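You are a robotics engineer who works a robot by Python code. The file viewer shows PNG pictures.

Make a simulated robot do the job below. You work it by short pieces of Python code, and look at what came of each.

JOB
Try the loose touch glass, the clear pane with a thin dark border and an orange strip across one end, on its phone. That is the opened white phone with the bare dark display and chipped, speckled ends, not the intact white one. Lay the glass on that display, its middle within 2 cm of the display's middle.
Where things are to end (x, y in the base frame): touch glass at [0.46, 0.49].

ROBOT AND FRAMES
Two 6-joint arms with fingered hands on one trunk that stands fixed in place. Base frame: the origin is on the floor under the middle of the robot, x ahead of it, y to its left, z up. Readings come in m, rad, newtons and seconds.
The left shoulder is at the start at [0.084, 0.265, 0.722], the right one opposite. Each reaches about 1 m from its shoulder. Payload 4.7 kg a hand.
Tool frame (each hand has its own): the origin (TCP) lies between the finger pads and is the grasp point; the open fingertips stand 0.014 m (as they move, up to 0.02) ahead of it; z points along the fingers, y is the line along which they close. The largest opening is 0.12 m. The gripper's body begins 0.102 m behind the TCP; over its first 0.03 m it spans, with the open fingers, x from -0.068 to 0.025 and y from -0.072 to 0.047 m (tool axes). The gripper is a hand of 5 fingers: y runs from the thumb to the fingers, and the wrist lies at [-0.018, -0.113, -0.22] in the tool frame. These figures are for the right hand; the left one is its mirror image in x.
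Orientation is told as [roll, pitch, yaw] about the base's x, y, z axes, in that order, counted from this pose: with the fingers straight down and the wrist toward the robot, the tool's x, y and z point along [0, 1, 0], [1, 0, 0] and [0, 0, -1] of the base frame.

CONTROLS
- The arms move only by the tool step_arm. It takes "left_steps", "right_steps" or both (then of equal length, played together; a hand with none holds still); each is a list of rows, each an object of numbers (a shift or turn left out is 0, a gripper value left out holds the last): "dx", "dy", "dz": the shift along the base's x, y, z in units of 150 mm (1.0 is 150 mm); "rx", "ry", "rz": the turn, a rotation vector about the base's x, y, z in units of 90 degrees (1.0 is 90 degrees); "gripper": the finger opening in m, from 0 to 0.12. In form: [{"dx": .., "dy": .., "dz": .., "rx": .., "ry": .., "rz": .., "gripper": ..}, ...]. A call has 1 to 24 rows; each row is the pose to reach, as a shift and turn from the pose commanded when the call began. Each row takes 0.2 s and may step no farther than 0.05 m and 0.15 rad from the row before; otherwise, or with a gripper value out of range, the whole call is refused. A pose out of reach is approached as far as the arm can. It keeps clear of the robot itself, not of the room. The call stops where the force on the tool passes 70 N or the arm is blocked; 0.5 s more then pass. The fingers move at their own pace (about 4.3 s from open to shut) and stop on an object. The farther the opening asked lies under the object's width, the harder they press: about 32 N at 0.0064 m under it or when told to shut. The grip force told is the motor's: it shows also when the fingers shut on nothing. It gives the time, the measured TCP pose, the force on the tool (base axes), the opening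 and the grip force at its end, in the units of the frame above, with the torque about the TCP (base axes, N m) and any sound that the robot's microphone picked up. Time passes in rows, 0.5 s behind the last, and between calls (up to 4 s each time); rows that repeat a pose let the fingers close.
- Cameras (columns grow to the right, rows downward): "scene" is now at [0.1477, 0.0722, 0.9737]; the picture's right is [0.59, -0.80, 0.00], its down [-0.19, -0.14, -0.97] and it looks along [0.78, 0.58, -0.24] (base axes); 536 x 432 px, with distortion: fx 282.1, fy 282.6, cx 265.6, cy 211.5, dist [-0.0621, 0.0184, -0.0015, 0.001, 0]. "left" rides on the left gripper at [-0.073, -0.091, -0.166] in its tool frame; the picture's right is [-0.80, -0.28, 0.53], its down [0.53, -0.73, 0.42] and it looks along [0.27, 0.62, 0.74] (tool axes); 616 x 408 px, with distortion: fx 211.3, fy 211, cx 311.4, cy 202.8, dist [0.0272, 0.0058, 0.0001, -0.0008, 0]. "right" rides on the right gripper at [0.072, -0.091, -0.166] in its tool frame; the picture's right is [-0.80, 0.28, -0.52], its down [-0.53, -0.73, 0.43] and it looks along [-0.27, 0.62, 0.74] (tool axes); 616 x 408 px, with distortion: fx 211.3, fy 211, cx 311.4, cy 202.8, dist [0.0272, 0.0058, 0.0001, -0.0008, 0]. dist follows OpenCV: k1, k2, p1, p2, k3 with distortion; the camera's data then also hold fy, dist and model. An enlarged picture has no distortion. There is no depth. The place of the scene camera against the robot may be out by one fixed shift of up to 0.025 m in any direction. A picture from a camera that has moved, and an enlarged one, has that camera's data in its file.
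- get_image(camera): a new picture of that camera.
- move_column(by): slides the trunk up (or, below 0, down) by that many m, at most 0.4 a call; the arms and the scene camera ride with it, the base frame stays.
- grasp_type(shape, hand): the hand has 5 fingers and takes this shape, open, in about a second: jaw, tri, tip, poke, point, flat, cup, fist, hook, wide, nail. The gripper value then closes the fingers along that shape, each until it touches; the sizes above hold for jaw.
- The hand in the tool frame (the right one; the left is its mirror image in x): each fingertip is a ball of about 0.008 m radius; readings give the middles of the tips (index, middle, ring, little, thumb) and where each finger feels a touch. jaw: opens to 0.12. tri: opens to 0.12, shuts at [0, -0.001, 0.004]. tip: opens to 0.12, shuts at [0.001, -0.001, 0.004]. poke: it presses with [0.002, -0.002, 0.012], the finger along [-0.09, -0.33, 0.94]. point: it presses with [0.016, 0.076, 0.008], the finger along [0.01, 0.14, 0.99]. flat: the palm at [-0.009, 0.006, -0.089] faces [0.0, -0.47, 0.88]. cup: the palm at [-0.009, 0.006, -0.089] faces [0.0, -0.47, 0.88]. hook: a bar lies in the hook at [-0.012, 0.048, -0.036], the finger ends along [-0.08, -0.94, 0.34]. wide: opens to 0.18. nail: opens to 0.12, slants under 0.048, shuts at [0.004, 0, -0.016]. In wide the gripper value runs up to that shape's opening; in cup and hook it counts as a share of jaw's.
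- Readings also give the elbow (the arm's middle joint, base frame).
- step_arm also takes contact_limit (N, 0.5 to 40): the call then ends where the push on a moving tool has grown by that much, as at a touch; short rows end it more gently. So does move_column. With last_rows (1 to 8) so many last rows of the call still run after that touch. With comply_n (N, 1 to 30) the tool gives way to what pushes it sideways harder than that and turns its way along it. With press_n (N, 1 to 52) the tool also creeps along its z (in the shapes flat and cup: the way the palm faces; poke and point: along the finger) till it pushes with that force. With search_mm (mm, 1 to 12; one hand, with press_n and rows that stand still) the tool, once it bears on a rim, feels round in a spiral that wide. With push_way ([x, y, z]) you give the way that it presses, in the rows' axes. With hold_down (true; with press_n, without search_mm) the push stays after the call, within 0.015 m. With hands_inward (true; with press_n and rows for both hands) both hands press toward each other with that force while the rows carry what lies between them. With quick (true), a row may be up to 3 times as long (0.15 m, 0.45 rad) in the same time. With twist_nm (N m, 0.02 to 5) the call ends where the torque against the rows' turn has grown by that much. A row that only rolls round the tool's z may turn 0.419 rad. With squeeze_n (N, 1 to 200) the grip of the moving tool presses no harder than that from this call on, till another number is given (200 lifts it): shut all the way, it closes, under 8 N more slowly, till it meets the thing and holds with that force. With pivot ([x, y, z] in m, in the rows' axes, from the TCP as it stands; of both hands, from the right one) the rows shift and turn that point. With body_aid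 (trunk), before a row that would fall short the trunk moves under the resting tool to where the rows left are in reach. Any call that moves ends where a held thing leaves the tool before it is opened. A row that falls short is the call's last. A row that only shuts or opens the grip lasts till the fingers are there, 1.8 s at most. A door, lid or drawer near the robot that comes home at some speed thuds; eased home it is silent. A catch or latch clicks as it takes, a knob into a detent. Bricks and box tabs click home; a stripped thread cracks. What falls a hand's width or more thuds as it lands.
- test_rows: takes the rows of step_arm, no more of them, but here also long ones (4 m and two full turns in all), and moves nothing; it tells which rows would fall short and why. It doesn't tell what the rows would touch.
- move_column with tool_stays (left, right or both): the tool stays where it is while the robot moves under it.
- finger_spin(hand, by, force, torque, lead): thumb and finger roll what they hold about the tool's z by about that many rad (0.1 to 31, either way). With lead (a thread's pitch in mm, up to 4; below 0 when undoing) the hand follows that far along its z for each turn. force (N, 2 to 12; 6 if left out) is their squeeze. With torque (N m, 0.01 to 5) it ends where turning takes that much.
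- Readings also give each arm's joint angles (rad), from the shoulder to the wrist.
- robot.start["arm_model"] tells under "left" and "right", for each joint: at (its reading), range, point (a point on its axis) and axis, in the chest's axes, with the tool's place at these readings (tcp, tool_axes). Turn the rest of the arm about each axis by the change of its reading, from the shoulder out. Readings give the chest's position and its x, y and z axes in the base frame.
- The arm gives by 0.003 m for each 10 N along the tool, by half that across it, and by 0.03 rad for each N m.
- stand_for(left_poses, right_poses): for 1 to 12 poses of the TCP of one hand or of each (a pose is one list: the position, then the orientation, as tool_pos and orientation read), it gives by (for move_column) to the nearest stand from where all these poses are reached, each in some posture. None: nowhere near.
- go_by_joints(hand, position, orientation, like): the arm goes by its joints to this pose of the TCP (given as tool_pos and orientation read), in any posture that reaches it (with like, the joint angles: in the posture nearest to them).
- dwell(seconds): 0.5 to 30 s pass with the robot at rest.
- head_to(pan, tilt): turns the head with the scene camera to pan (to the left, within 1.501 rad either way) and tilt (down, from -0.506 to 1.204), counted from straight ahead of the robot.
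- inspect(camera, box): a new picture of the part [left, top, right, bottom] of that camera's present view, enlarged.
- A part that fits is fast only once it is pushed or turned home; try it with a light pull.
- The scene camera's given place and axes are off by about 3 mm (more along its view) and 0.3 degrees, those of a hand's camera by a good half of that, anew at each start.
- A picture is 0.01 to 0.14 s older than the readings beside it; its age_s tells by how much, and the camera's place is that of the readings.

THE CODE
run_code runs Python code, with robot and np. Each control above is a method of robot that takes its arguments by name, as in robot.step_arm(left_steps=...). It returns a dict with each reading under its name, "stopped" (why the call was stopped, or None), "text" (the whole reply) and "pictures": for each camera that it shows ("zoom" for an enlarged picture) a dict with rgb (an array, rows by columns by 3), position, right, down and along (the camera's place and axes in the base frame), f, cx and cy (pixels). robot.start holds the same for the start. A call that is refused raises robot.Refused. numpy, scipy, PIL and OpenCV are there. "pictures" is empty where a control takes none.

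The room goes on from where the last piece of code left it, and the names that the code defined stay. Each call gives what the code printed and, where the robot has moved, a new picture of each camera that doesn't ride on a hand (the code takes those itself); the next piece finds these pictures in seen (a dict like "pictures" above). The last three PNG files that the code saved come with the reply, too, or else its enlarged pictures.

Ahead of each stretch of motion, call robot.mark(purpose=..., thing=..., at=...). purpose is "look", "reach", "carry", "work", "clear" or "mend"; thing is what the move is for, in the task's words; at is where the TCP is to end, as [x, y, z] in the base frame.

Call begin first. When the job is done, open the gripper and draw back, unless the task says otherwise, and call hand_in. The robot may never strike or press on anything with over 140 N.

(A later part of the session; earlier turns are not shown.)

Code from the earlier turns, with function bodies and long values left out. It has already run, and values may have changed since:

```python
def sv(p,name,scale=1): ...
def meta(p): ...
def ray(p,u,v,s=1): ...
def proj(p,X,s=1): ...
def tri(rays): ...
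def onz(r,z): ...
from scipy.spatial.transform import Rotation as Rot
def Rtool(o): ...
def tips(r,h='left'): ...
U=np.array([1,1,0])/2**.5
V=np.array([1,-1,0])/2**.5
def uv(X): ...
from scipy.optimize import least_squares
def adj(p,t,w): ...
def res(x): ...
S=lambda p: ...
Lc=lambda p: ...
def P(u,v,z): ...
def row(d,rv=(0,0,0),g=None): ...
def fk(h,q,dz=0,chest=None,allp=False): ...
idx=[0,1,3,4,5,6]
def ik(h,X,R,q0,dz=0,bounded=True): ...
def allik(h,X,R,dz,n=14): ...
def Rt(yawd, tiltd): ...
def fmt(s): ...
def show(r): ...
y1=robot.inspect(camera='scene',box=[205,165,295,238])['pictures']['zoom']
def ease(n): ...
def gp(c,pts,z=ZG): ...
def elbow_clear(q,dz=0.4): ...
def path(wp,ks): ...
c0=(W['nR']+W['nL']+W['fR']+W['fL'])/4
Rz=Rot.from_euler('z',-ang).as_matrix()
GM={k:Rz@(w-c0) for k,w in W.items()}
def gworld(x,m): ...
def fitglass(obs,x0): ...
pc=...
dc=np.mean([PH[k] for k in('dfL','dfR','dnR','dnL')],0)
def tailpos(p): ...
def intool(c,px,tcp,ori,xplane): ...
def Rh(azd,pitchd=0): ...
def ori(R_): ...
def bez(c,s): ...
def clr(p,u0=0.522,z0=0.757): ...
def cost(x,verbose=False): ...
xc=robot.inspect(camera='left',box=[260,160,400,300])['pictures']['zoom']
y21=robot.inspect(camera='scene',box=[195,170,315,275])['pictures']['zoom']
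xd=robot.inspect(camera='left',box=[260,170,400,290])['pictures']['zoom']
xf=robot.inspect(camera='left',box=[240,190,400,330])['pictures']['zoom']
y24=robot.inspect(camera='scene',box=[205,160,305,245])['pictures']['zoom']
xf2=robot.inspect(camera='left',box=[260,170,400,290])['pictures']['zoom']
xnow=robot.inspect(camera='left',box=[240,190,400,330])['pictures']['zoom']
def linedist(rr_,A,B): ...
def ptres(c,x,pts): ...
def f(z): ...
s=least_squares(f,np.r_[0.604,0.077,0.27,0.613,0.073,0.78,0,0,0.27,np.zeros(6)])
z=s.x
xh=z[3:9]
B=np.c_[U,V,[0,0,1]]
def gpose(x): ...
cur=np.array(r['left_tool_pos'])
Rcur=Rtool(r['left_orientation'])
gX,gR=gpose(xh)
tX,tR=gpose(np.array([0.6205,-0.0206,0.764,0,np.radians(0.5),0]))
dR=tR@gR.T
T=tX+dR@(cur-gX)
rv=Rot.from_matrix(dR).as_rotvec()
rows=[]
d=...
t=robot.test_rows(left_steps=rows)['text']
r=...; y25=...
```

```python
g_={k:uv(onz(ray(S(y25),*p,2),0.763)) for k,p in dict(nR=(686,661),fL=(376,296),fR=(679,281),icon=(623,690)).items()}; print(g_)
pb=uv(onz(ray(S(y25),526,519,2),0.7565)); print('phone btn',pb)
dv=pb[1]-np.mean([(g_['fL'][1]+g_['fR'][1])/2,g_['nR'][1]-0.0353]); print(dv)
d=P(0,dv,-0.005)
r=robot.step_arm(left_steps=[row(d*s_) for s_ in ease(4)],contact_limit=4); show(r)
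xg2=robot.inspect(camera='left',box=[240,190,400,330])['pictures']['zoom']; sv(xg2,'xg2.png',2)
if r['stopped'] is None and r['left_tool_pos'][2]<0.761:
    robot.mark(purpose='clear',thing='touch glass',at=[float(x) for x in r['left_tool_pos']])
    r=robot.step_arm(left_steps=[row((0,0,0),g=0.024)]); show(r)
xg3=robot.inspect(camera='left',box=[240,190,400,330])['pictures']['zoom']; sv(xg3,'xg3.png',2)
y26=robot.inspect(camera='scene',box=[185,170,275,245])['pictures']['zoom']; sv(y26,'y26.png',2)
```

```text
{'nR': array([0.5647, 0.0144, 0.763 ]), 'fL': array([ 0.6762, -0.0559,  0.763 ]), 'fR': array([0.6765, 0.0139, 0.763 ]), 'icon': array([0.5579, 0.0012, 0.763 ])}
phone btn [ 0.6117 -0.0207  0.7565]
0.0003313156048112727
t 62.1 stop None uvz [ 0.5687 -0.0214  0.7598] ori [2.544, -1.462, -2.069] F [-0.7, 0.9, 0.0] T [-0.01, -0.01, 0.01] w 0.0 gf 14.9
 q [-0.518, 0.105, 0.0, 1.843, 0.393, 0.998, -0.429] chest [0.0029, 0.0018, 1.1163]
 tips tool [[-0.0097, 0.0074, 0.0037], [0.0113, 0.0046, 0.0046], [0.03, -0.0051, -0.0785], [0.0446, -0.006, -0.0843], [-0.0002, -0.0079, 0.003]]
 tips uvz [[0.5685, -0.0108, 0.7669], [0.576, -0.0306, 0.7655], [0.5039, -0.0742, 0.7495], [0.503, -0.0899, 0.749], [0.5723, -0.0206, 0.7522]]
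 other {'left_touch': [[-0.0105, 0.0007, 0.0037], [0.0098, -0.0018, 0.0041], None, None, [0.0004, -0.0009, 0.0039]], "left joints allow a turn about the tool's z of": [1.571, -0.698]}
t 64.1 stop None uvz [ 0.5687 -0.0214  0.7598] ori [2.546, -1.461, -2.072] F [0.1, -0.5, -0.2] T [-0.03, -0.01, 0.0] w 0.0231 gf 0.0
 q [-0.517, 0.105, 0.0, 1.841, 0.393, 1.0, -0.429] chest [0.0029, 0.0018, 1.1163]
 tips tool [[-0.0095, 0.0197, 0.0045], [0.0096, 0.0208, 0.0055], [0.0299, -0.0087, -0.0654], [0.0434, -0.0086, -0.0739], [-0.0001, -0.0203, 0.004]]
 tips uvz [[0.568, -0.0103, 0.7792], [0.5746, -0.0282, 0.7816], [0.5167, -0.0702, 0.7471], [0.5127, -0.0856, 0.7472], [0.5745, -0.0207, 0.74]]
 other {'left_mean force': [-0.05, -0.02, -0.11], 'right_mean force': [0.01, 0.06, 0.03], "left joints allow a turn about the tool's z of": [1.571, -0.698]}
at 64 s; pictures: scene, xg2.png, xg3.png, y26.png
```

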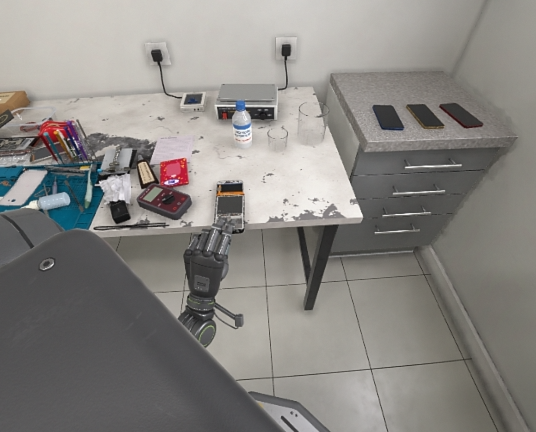

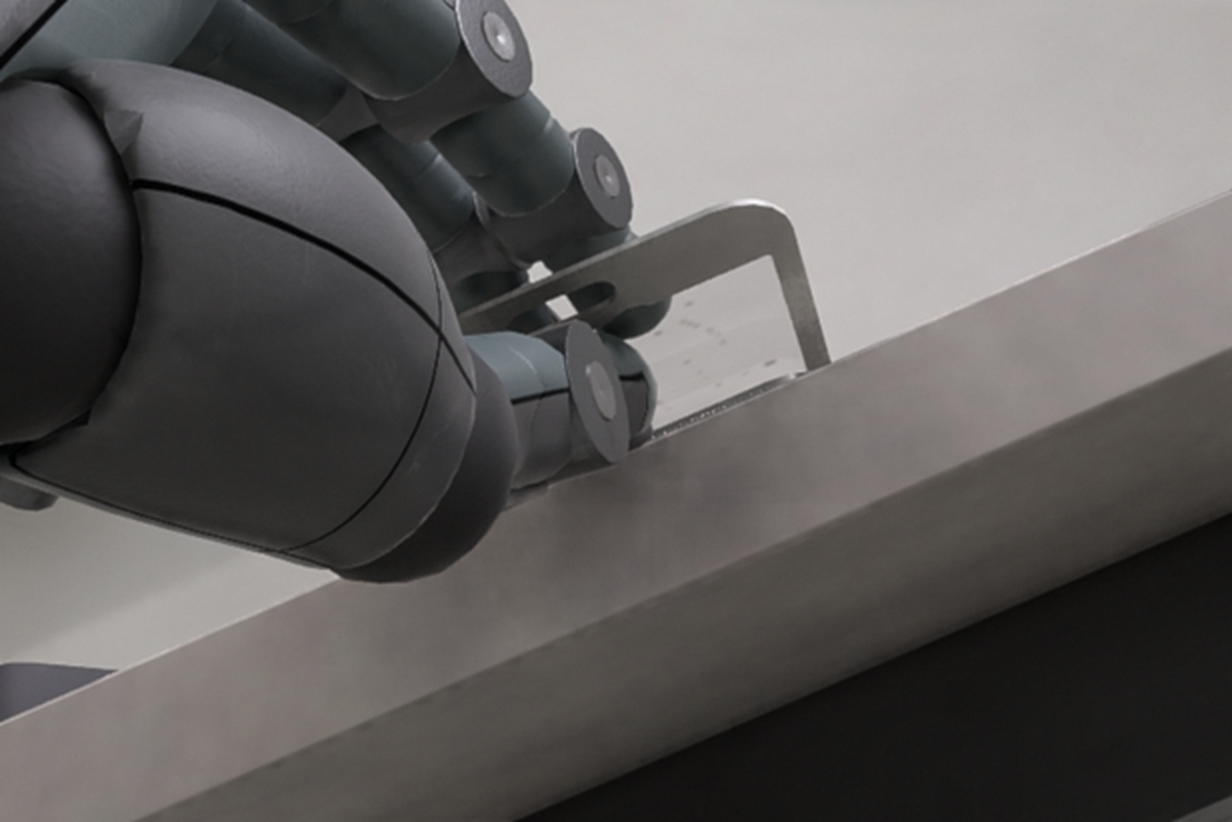

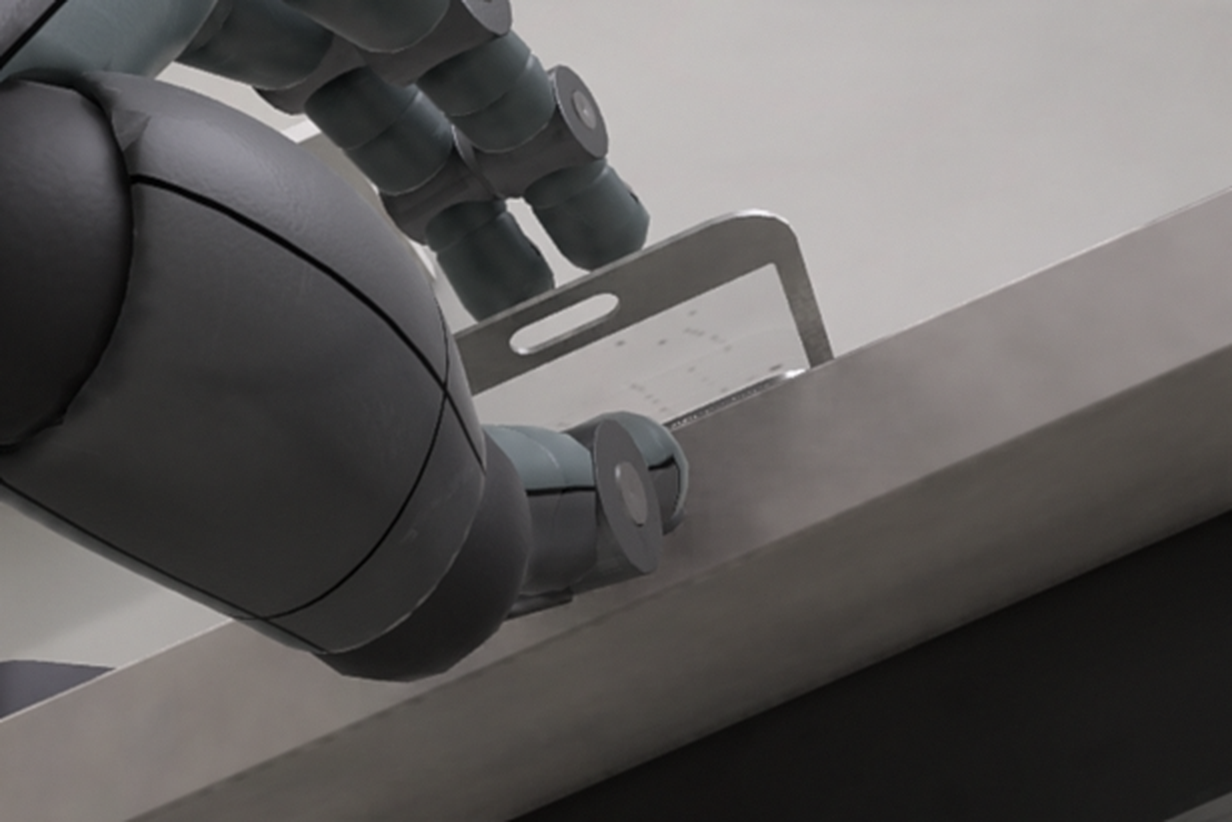

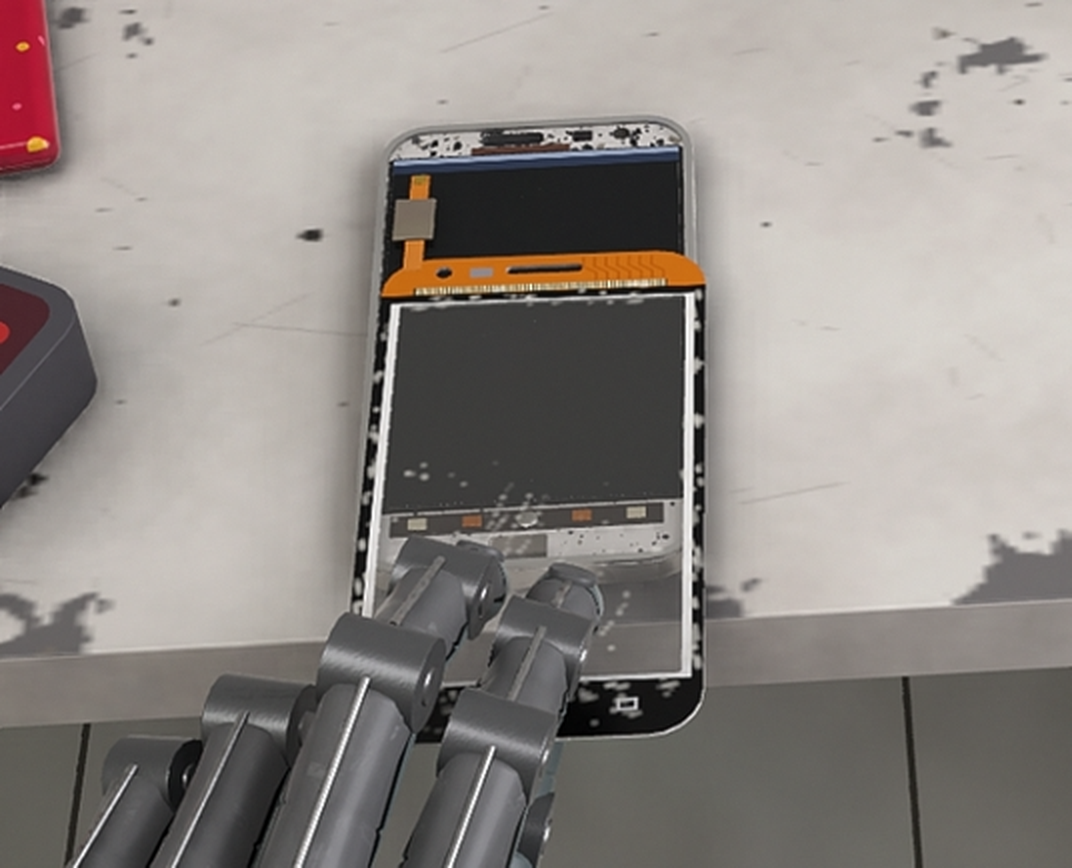

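```python
g_={k:uv(onz(ray(S(y26),*p,2),0.758)) for k,p in dict(nR=(691,676),fL=(391,303),fR=(694,292),icon=(627,704),end=(630,736),far=(560,254)).items()}; print(g_)
FM=np.array([0,0.020,0.0048])
for pit in (-25,-35,-45):
    for az in (28,35,40,45):
        R_=Rh(az,pit); L=[P(u_,-0.0205,0.761)-R_@FM for u_ in (0.532,0.589)]
        print(pit,az,[robot.stand_for(left_poses=[[float(x) for x in X]+ori(R_)])['text'] for X in L],[(np.round(ik('left',X,R_,r['left_joint angles'],0.4)[0][idx],2).tolist(),np.round(fk('left',ik('left',X,R_,r['left_joint angles'],0.4)[0],0.4,allp=True)[2][3],2).tolist()) for X in L])
```

```text
{'nR': array([0.5645, 0.0151, 0.758 ]), 'fL': array([ 0.6787, -0.0533,  0.758 ]), 'fR': array([0.6776, 0.017 , 0.758 ]), 'icon': array([0.558 , 0.0017, 0.758 ]), 'end': array([0.5497, 0.0023, 0.758 ]), 'far': array([ 0.6923, -0.0143,  0.758 ])}
-25 28 ['by: 0.0', 'by: 0.0'] [([-0.75, -0.1, 2.24, 0.73, 0.33, -0.75], [-0.19, 0.2, 0.78]), ([-0.62, 0.08, 2.21, 1.23, 0.4, -1.16], [-0.16, 0.28, 0.75])]
-25 35 ['by: 0.2', 'by: 0.0'] [([-0.73, -0.21, 2.24, 0.76, 0.37, -0.87], [-0.17, 0.15, 0.78]), ([-0.6, -0.03, 2.21, 1.25, 0.45, -1.28], [-0.14, 0.24, 0.75])]
-25 40 ['by: 0.3', 'by: 0.1'] [([-0.72, -0.29, 2.23, 0.76, 0.4, -0.95], [-0.15, 0.12, 0.78]), ([-0.58, -0.1, 2.2, 1.23, 0.49, -1.35], [-0.13, 0.21, 0.74])]
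-25 45 ['by: 0.3', 'by: 0.2'] [([-0.7, -0.36, 2.21, 0.77, 0.45, -1.02], [-0.14, 0.1, 0.78]), ([-0.55, -0.17, 2.19, 1.21, 0.54, -1.39], [-0.11, 0.18, 0.74])]
-35 28 ['by: 0.1', 'by: 0.0'] [([-0.76, -0.1, 2.39, 1.84, 0.22, -1.86], [-0.19, 0.2, 0.78]), ([-0.62, 0.1, 2.35, 2.03, 0.42, -1.93], [-0.16, 0.29, 0.75])]
-35 35 ['by: 0.3', 'by: 0.0'] [([-0.74, -0.24, 2.38, 1.71, 0.25, -1.83], [-0.17, 0.14, 0.78]), ([-0.6, -0.03, 2.35, 1.95, 0.47, -1.98], [-0.14, 0.24, 0.74])]
-35 40 ['by: 0.3', 'by: 0.1'] [([-0.73, -0.33, 2.37, 1.58, 0.28, -1.78], [-0.15, 0.11, 0.78]), ([-0.57, -0.11, 2.34, 1.87, 0.5, -1.98], [-0.13, 0.2, 0.74])]
-35 45 ['by: None', 'by: 0.2'] [([-0.71, -0.4, 2.35, 1.46, 0.32, -1.72], [-0.13, 0.08, 0.79]), ([-0.54, -0.19, 2.32, 1.77, 0.54, -1.96], [-0.11, 0.17, 0.74])]
-45 28 ['by: 0.1', 'by: 0.0'] [([-0.73, -0.07, 2.51, 2.58, 0.46, -2.58], [-0.18, 0.21, 0.77]), ([-0.59, 0.16, 2.47, 2.51, 0.66, -2.37], [-0.15, 0.32, 0.75])]
-45 35 ['by: 0.3', 'by: 0.0'] [([-0.71, -0.23, 2.51, 2.47, 0.47, -2.6], [-0.16, 0.15, 0.77]), ([-0.55, 0.01, 2.47, 2.4, 0.7, -2.41], [-0.13, 0.26, 0.74])]
-45 40 ['by: None', 'by: 0.0'] [([-0.69, -0.33, 2.5, 2.35, 0.46, -2.57], [-0.14, 0.11, 0.78]), ([-0.52, -0.08, 2.46, 2.31, 0.72, -2.41], [-0.11, 0.22, 0.73])]
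-45 45 ['by: None', 'by: 0.2'] [([-0.67, -0.4, 2.48, 2.22, 0.48, -2.5], [-0.12, 0.08, 0.78]), ([-0.49, -0.16, 2.45, 2.2, 0.74, -2.39], [-0.09, 0.19, 0.73])]
at 64 s; pictures: scene
```

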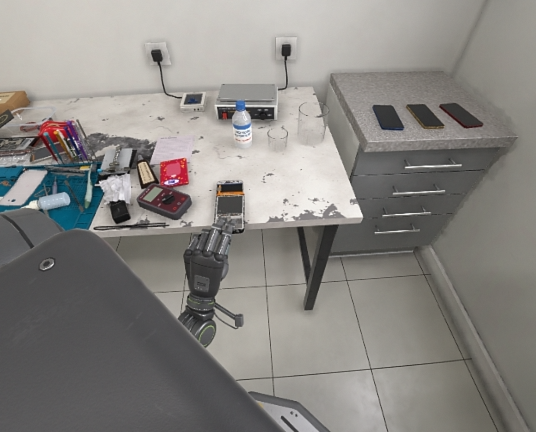

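```python
MID=np.array([0.0098,0.0204,0.005])
cur=np.array(r['left_tool_pos']); Rcur=Rtool(r['left_orientation']); m0=uv(cur+Rcur@MID); print(m0)
RPu=Rh(24,-25); rv=Rot.from_matrix(RPu@Rcur.T).as_rotvec()
vp=-0.0165
pts=path([m0,[0.566,m0[1]+0.002,0.780],[0.549,-0.020,0.779],[0.5365,vp,0.771],[0.5345,vp,0.763],[0.5355,vp,0.760]],[0,2,5,8,10,11])
rows=[]
for p,s_ in zip(pts,np.r_[ease(10),1]):
    R_=Rot.from_rotvec(rv*s_).as_matrix()@Rcur; rows.append(row(P(*p)-R_@MID-cur,rv*s_))
t=robot.test_rows(left_steps=rows+[row(P(0.589,vp,0.76)-RPu@MID-cur,rv)])['text']; print(t)
if t.startswith('every'):
    robot.mark(purpose='reach',thing='touch glass',at=[float(x) for x in P(0.5355,vp,0.76)-RPu@MID])
    r=robot.step_arm(left_steps=rows); show(r)
    xh1=robot.inspect(camera='left',box=[260,195,360,280])['pictures']['zoom']; sv(xh1,'xh1.png',2)
    y27=robot.inspect(camera='scene',box=[185,175,275,250])['pictures']['zoom']; sv(y27,'y27.png',2)
    for X in tips(r)[[0,1,4]]: print(proj(S(y27),X,2),proj(adj(xh1,z[9:12],z[12:15]),X,2))
```

```text
[ 0.5742 -0.0285  0.7811]
every row is in reach
left fingertips at the last pose, as now bent (base frame): [[0.412, 0.41, 0.758], [0.404, 0.428, 0.758], [0.327, 0.415, 0.762], [0.314, 0.424, 0.766], [0.392, 0.411, 0.721]]
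t 66.8 stop None uvz [ 0.5185 -0.0111  0.7424] ori [0.006, -1.132, 0.413] F [0.3, -0.4, -1.5] T [-0.03, -0.03, 0.0] w 0.0231 gf 0.0
 q [-0.747, -0.075, 0.0, 2.244, 0.616, 0.293, -0.616] chest [0.0026, 0.0014, 1.1163]
 tips tool [[-0.0095, 0.0197, 0.0045], [0.0114, 0.0195, 0.005], [0.0299, -0.0087, -0.0654], [0.0433, -0.0103, -0.0732], [-0.0001, -0.0203, 0.004]]
 tips uvz [[0.5267, 0.0023, 0.7583], [0.5346, -0.0171, 0.758], [0.4705, -0.0615, 0.7624], [0.4681, -0.0768, 0.7643], [0.5138, -0.0129, 0.7223]]
 other {"left joints allow a turn about the tool's z of": [0.698, 0.0]}
[630.1619 768.0584] [712.8852 322.7845]
[535.0176 742.5681] [555.6137 424.1245]
[570.5054 923.1866] [759.1379 721.0359]
at 67 s; pictures: scene, xh1.png, y27.png
```

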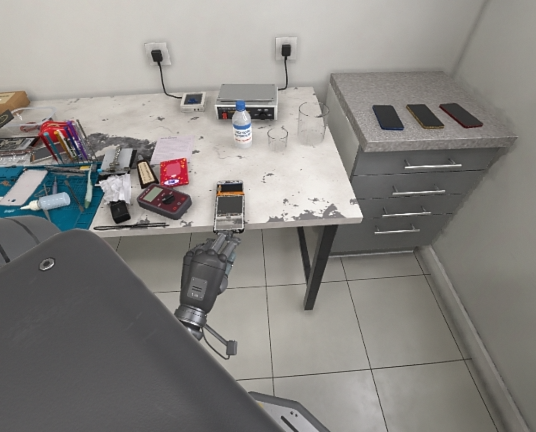

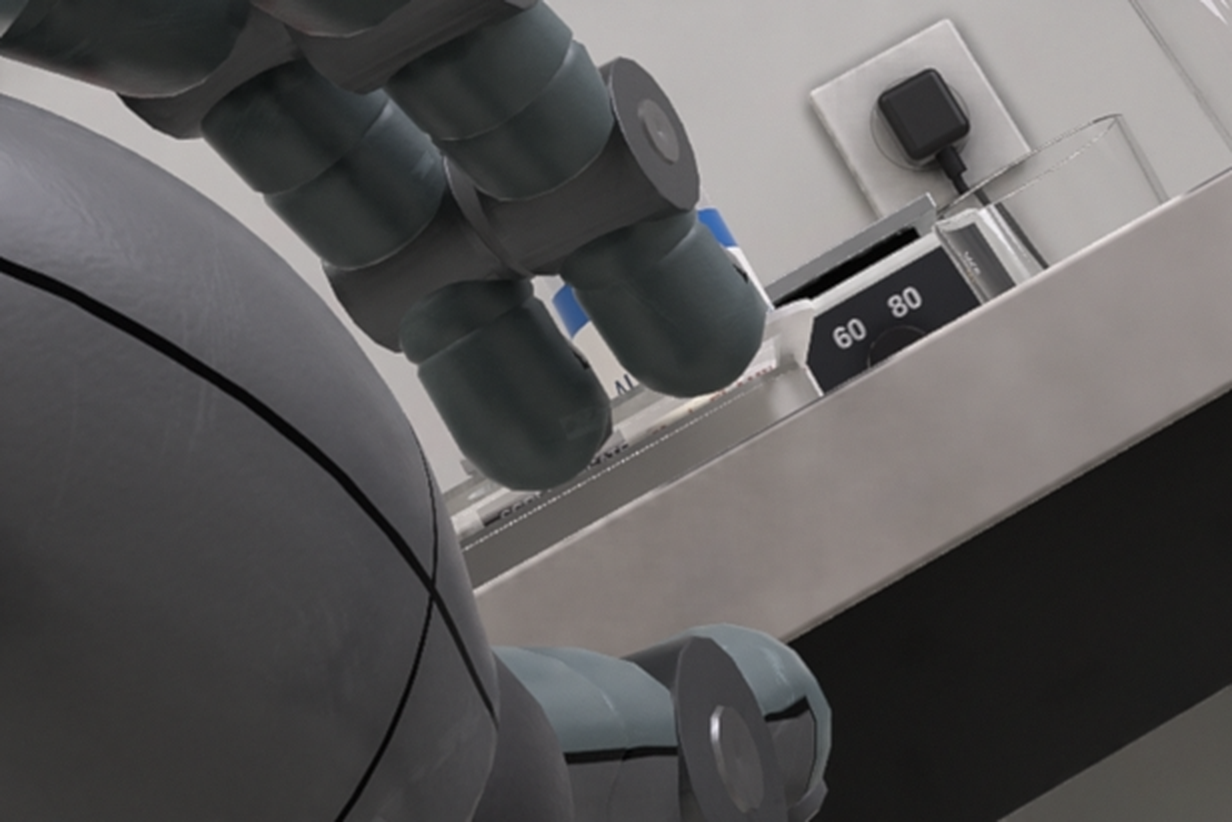

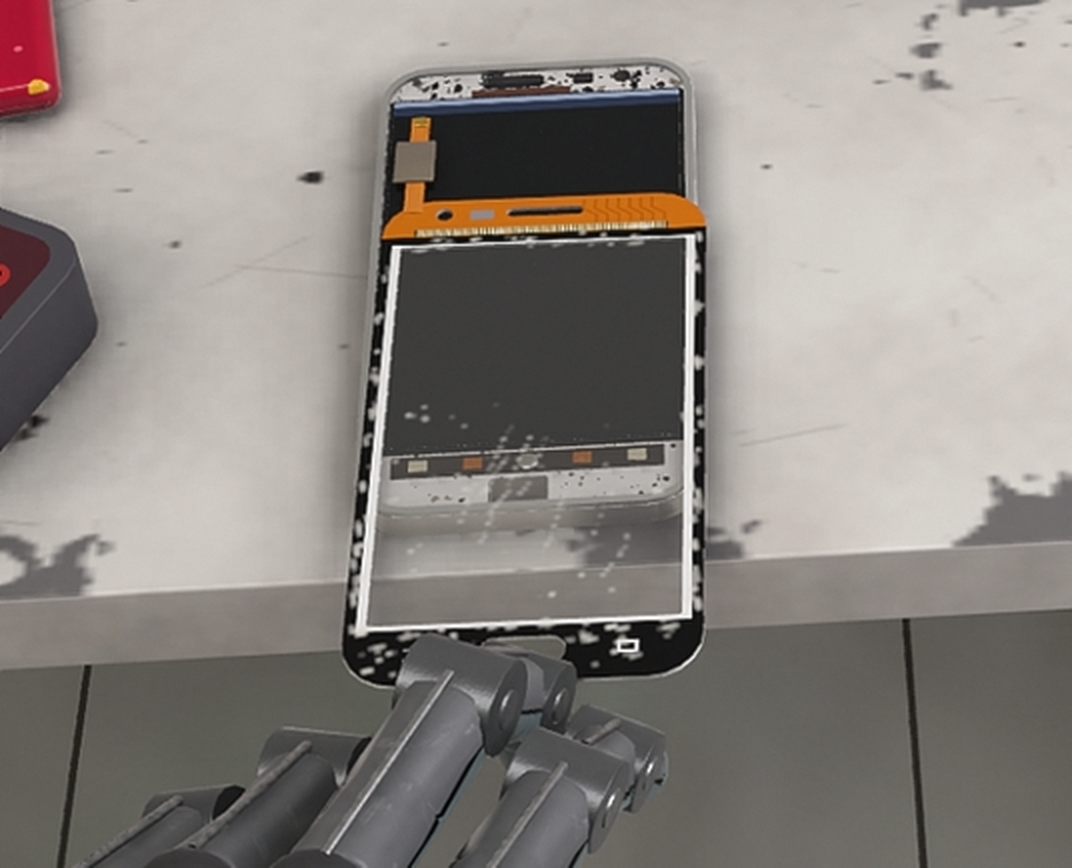

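```python
robot.mark(purpose='work',thing='touch glass',at=[float(x) for x in P(0.589,vp,0.76)-RPu@MID])
rows=[row(P(0.032*s_,0,0.0015*min(1,s_*5))) for s_ in ease(9)]
r=robot.step_arm(left_steps=rows,contact_limit=5); show(r)
xh2=robot.inspect(camera='left',box=[260,195,360,280])['pictures']['zoom']; sv(xh2,'xh2.png',2)
y28=robot.inspect(camera='scene',box=[185,167,275,242])['pictures']['zoom']; sv(y28,'y28.png',2)
```

```text
t 69.0 stop None uvz [ 0.5509 -0.0124  0.744 ] ori [0.006, -1.132, 0.411] F [-0.2, 0.4, -0.4] T [0.01, -0.03, -0.03] w 0.0231 gf 0.1
 q [-0.675, 0.023, 0.0, 2.232, 0.976, 0.311, -0.929] chest [0.0027, 0.0016, 1.1163]
 tips tool [[-0.0095, 0.0197, 0.0045], [0.0114, 0.0195, 0.005], [0.0299, -0.0087, -0.0654], [0.0433, -0.0103, -0.0732], [-0.0001, -0.0203, 0.004]]
 tips uvz [[0.5591, 0.001, 0.7599], [0.567, -0.0183, 0.7596], [0.503, -0.0629, 0.764], [0.5006, -0.0782, 0.7659], [0.5462, -0.0141, 0.7239]]
 other {"left joints allow a turn about the tool's z of": [0.698, -0.175]}
at 69 s; pictures: scene, xh2.png, y28.png
```

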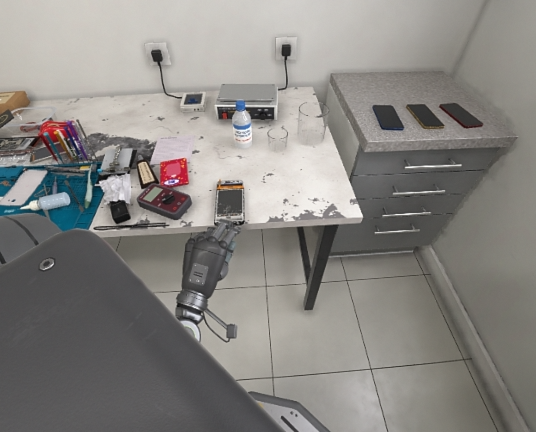

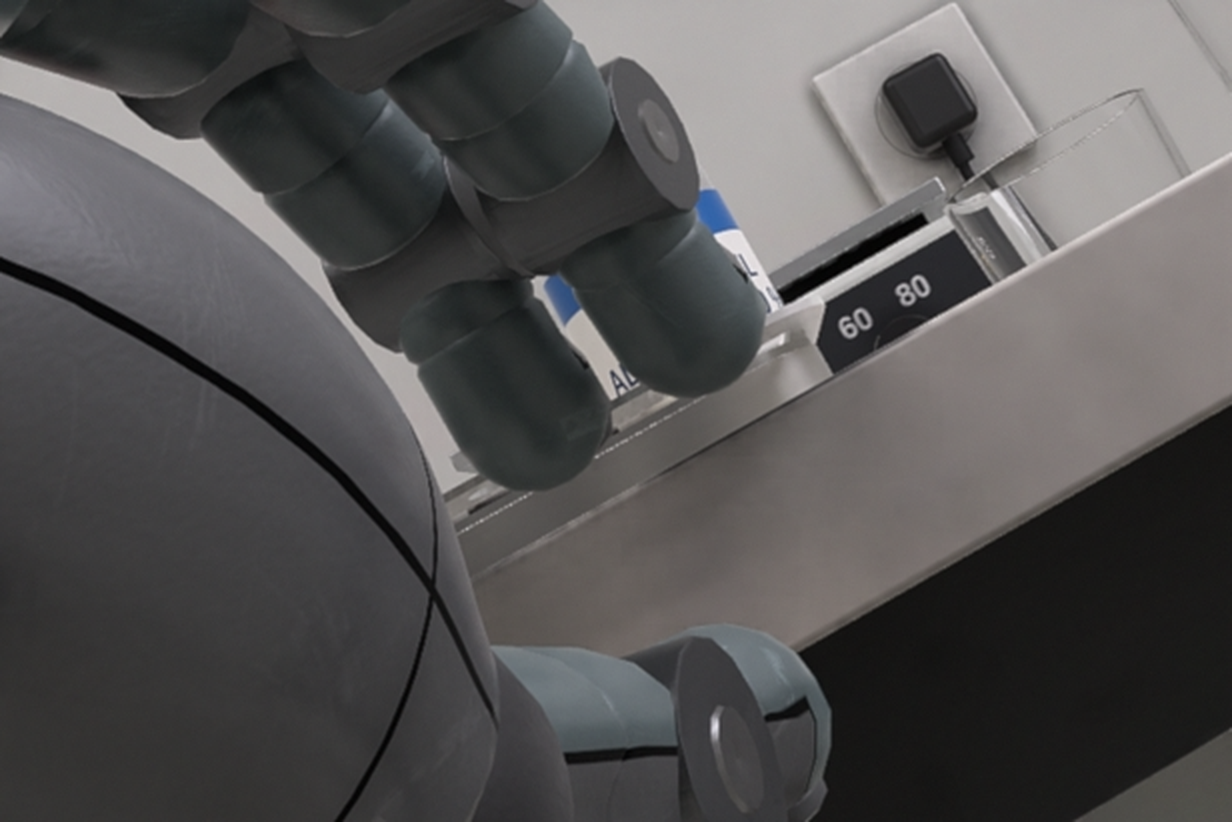

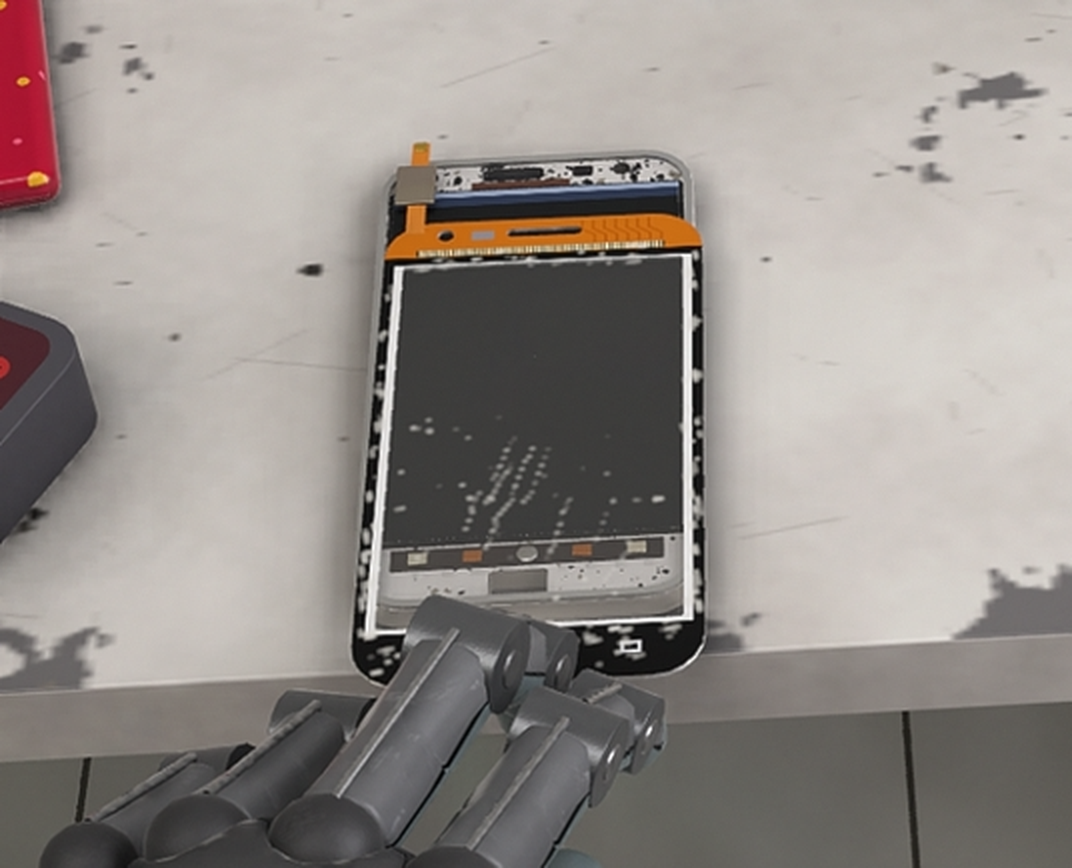

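```python
g_={k:uv(onz(ray(S(y28),*p,2),0.758)) for k,p in dict(nR=(693,619),nL=(367,634),fL=(394,266),fR=(690,254)).items()}
gcn=np.mean(list(g_.values()),0); pb=uv(onz(ray(S(y28),527,553,2),0.7565)); print(g_,gcn,pb)
rem=(pc[0]+pb[0]-0.6114)+0.0003-gcn[0]; print(rem)
assert 0.012<rem<0.026
rows=[row(P(rem*s_,-0.0005*s_,0.0005*s_)) for s_ in ease(8)]
r=robot.step_arm(left_steps=rows,contact_limit=4); show(r)
xh3=robot.inspect(camera='left',box=[260,195,360,280])['pictures']['zoom']; sv(xh3,'xh3.png',2)
y29=robot.inspect(camera='scene',box=[185,167,275,242])['pictures']['zoom']; sv(y29,'y29.png',2)
```

```text
{'nR': array([0.5896, 0.0157, 0.758 ]), 'nL': array([ 0.59  , -0.0541,  0.758 ]), 'fL': array([ 0.7028, -0.0539,  0.758 ]), 'fR': array([0.7022, 0.0163, 0.758 ])} [ 0.6461 -0.019   0.758 ] [ 0.612  -0.0205  0.7565]
0.022968831987504434
t 71.1 stop None uvz [ 0.5739 -0.0127  0.7445] ori [0.006, -1.132, 0.413] F [-1.0, 0.2, 1.1] T [0.01, 0.02, 0.0] w 0.0231 gf 0.1
 q [-0.628, 0.093, 0.0, 2.215, 1.175, 0.344, -1.086] chest [0.0028, 0.0017, 1.1163]
 tips tool [[-0.0095, 0.0197, 0.0045], [0.0114, 0.0195, 0.005], [0.0299, -0.0087, -0.0654], [0.0433, -0.0103, -0.0732], [-0.0001, -0.0203, 0.004]]
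 tips uvz [[0.5821, 0.0006, 0.7604], [0.5899, -0.0187, 0.7601], [0.5259, -0.0632, 0.7645], [0.5235, -0.0784, 0.7664], [0.5692, -0.0145, 0.7244]]
 other {'left_touch': [None, [0.0153, 0.0198, 0.0143], None, None, None], "left joints allow a turn about the tool's z of": [0.698, -0.349]}
at 71 s; pictures: scene, xh3.png, y29.png
```

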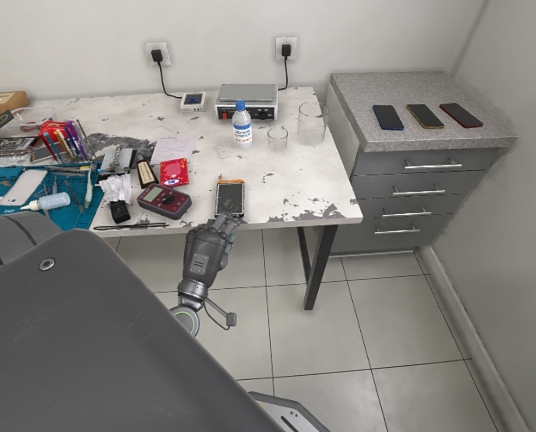

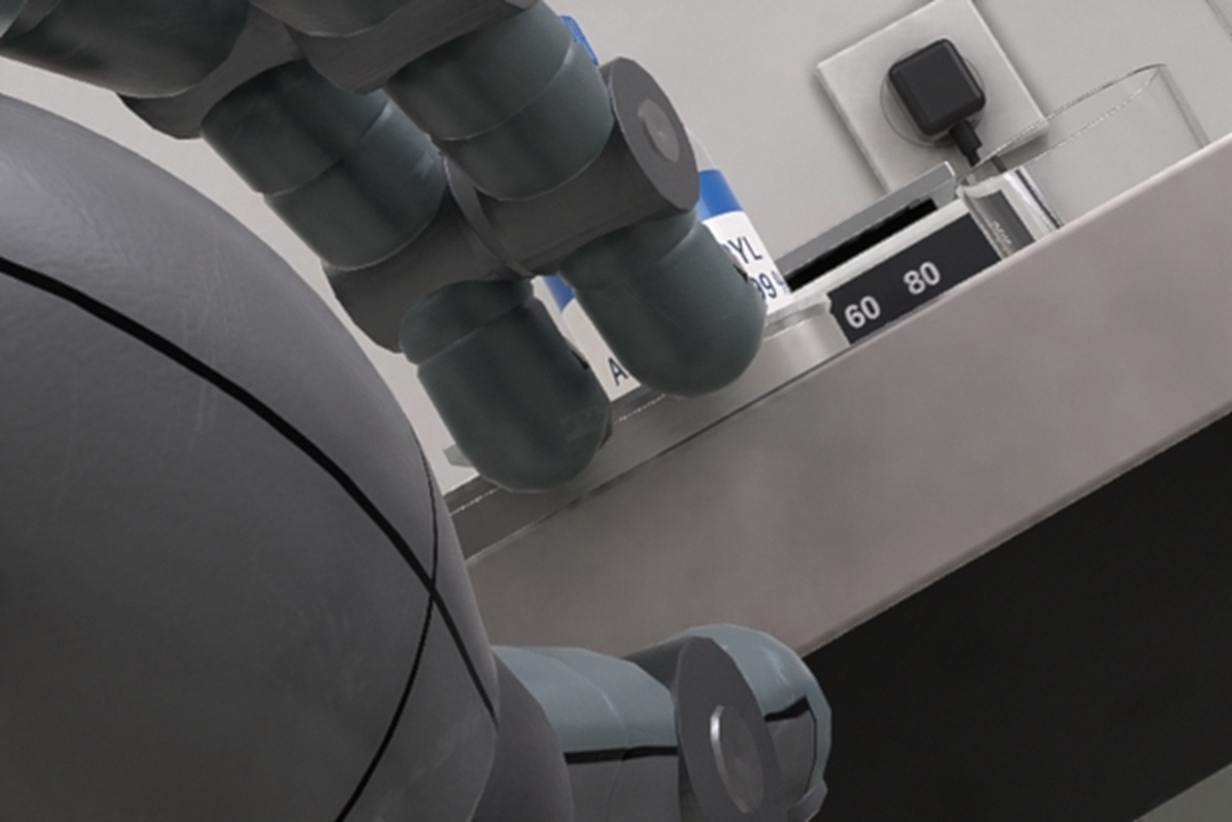

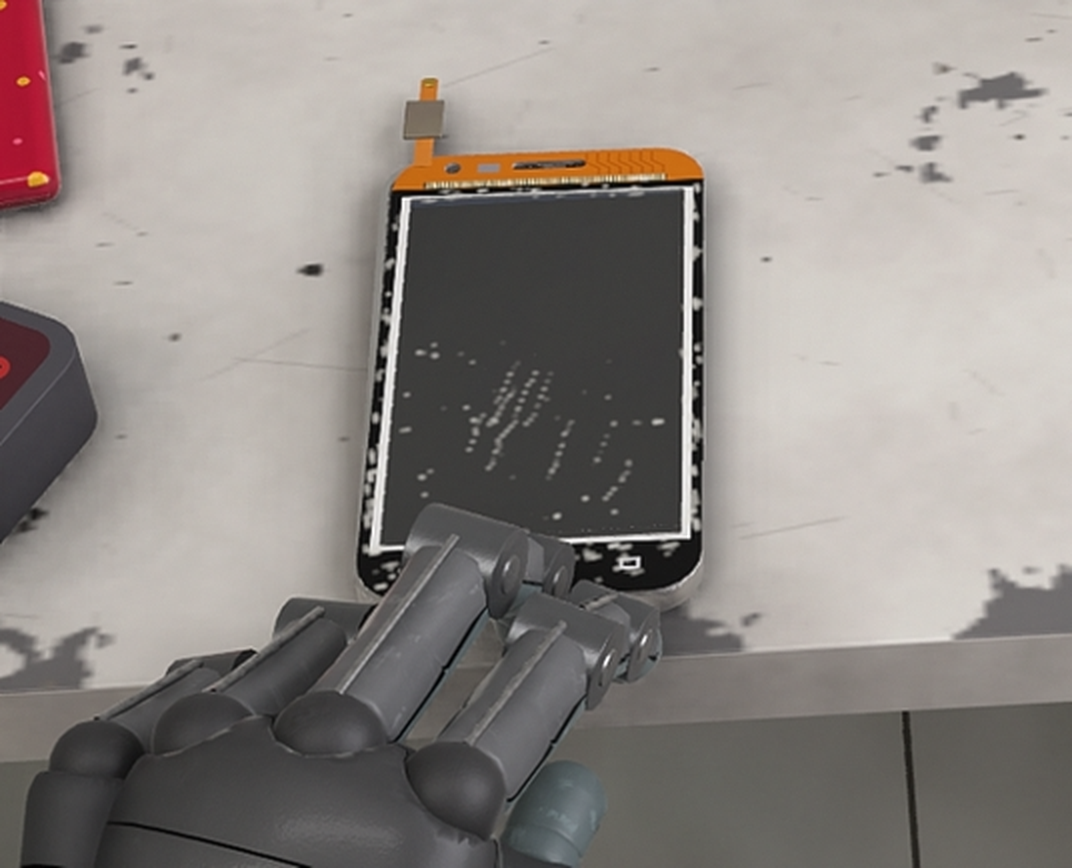

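```python
cur=np.array(r['left_tool_pos']); Rcur=Rtool(r['left_orientation'])
T=P(0.465,0.0,0.765); rv=Rot.from_matrix(Rh(5,-8)@Rcur.T).as_rotvec()
rows=[row((T-cur)*s_,rv*s_,g=0.12 if k>=2 else None) for k,s_ in enumerate(ease(17))]
t=robot.test_rows(left_steps=rows)['text']; print(t)
if t.startswith('every'):
    robot.mark(purpose='clear',thing='touch glass',at=[float(x) for x in T])
    r=robot.step_arm(left_steps=rows); show(r)
    xh4=robot.inspect(camera='left',box=[260,195,380,300])['pictures']['zoom']; sv(xh4,'xh4.png',2)
    y30=robot.inspect(camera='scene',box=[185,167,275,242])['pictures']['zoom']; sv(y30,'y30.png',2)
    y31=robot.inspect(camera='scene',box=[0,80,210,240])['pictures']['zoom']; sv(y31,'y31.png',2)
g_=np.mean([onz(ray(S(y29),*p,2),0.758) for p in [(690,537),(371,552),(402,197),(692,186)]],0); print('glass middle',g_,'display middle',P(*dc))
```

```text
every row is in reach
left fingertips at the last pose, as now bent (base frame): [[0.338, 0.32, 0.784], [0.336, 0.34, 0.784], [0.261, 0.353, 0.765], [0.252, 0.365, 0.765], [0.33, 0.329, 0.743]]
t 74.8 stop None uvz [0.4654 0.0008 0.7648] ori [-0.001, -1.43, 0.093] F [-0.8, -0.4, 0.6] T [-0.03, 0.01, 0.04] w 0.1199 gf 0.0
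 q [-0.773, 0.051, 0.0, 2.082, -0.026, 0.737, 0.162] chest [0.0024, 0.0016, 1.1163]
 tips tool [[-0.0101, 0.0689, 0.0036], [0.0095, 0.0679, 0.005], [0.0299, -0.0087, -0.0654], [0.0433, -0.0103, -0.0732], [0.0005, -0.0692, 0.0023]]
 tips uvz [[0.4691, 0.0171, 0.8325], [0.4826, 0.0028, 0.8313], [0.4338, -0.0643, 0.7654], [0.4362, -0.0797, 0.7649], [0.46, -0.0043, 0.696]]
 other {"left joints allow a turn about the tool's z of": [1.571, -0.349]}
glass middle [0.4602 0.4868 0.758 ] display middle [0.4604 0.4895 0.7565]
at 75 s; pictures: scene, xh4.png, y30.png, y31.png
```

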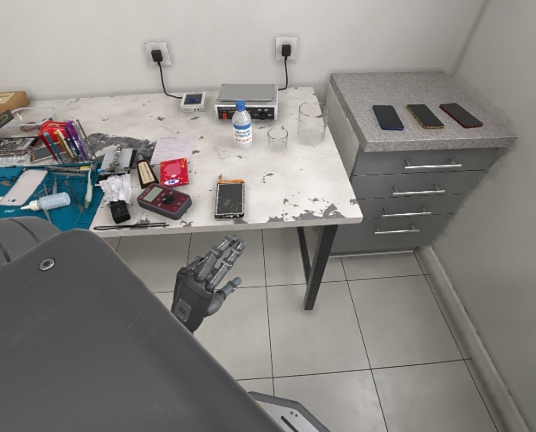

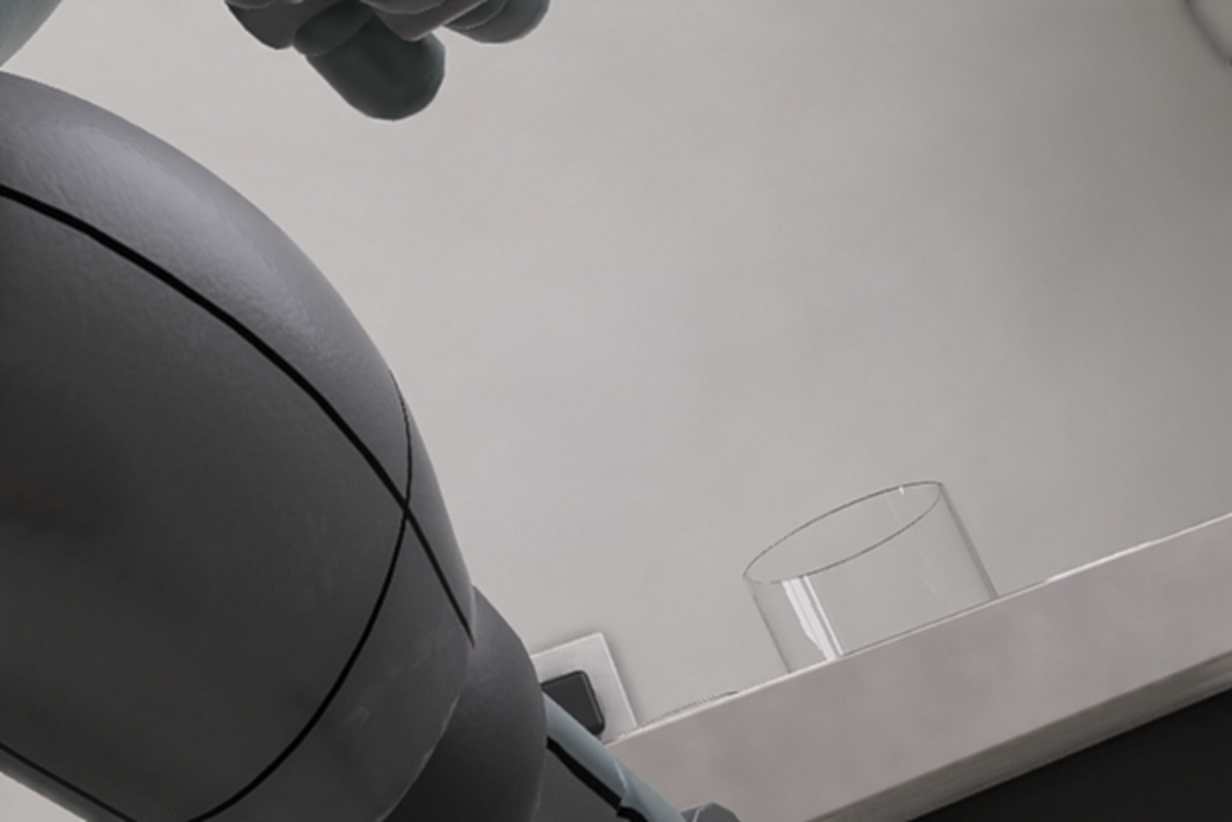

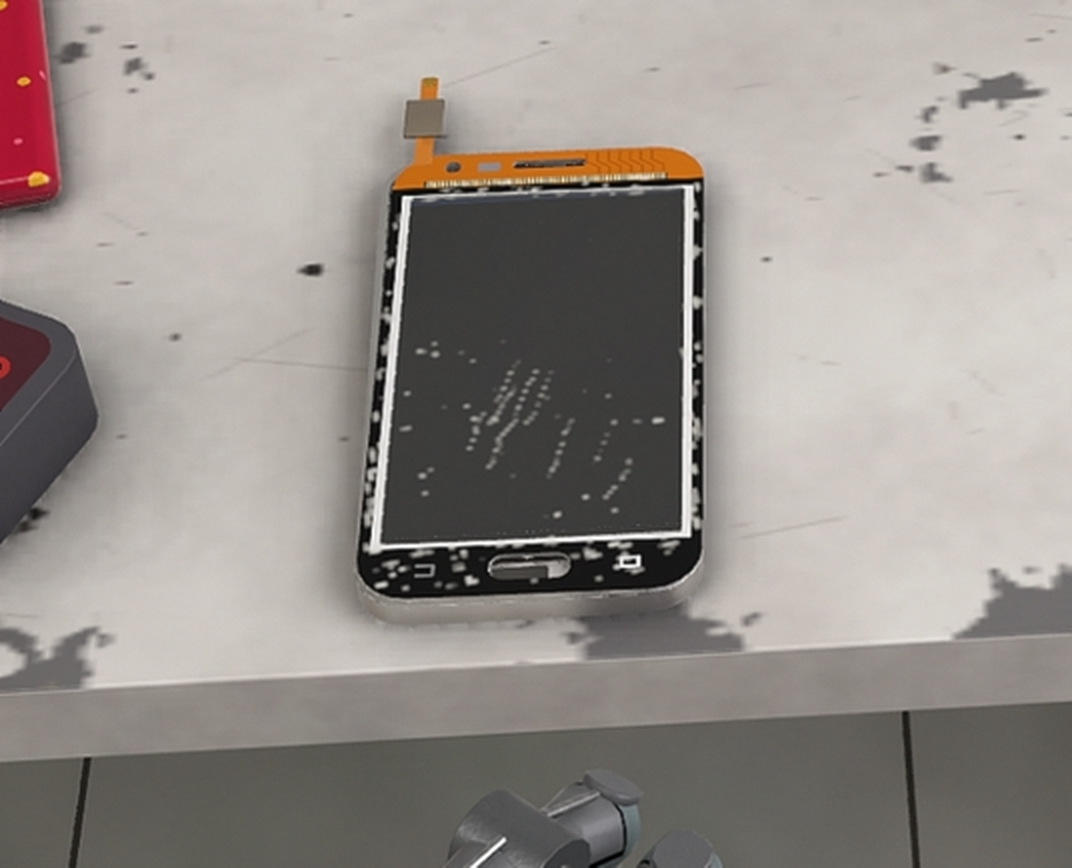

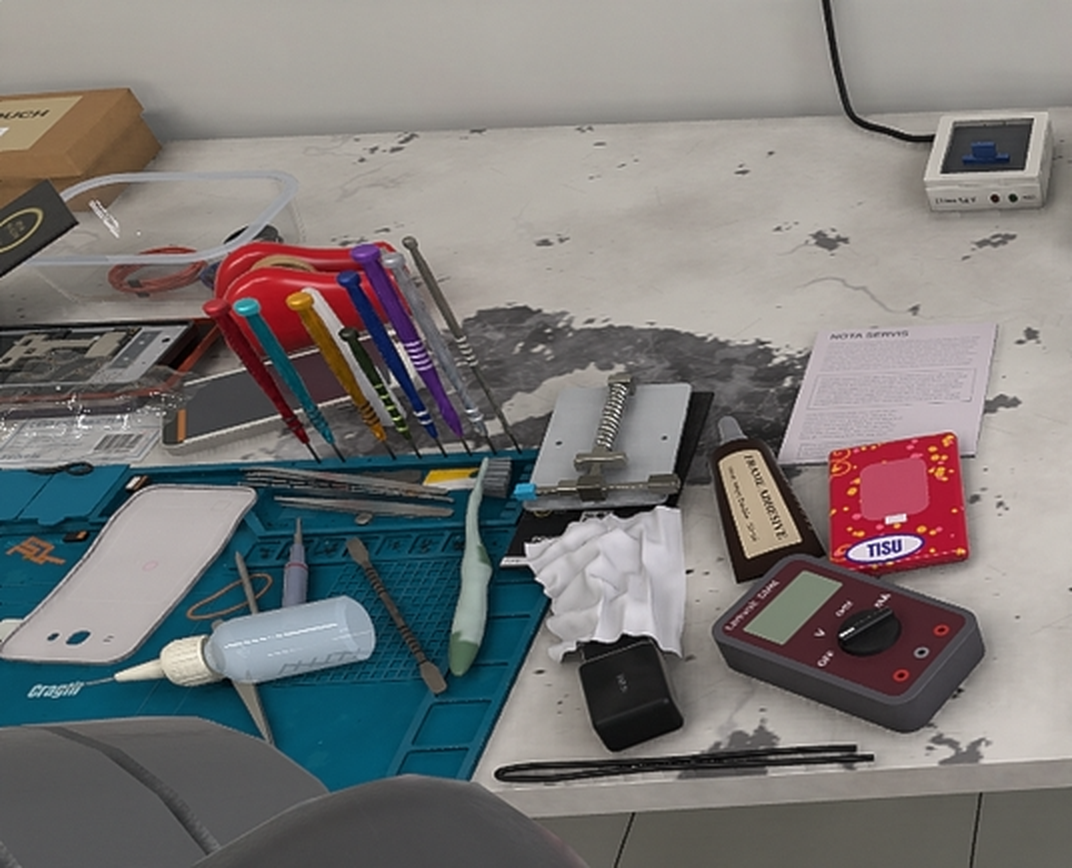

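Request:
hand_in()

```text
Handed in.
```

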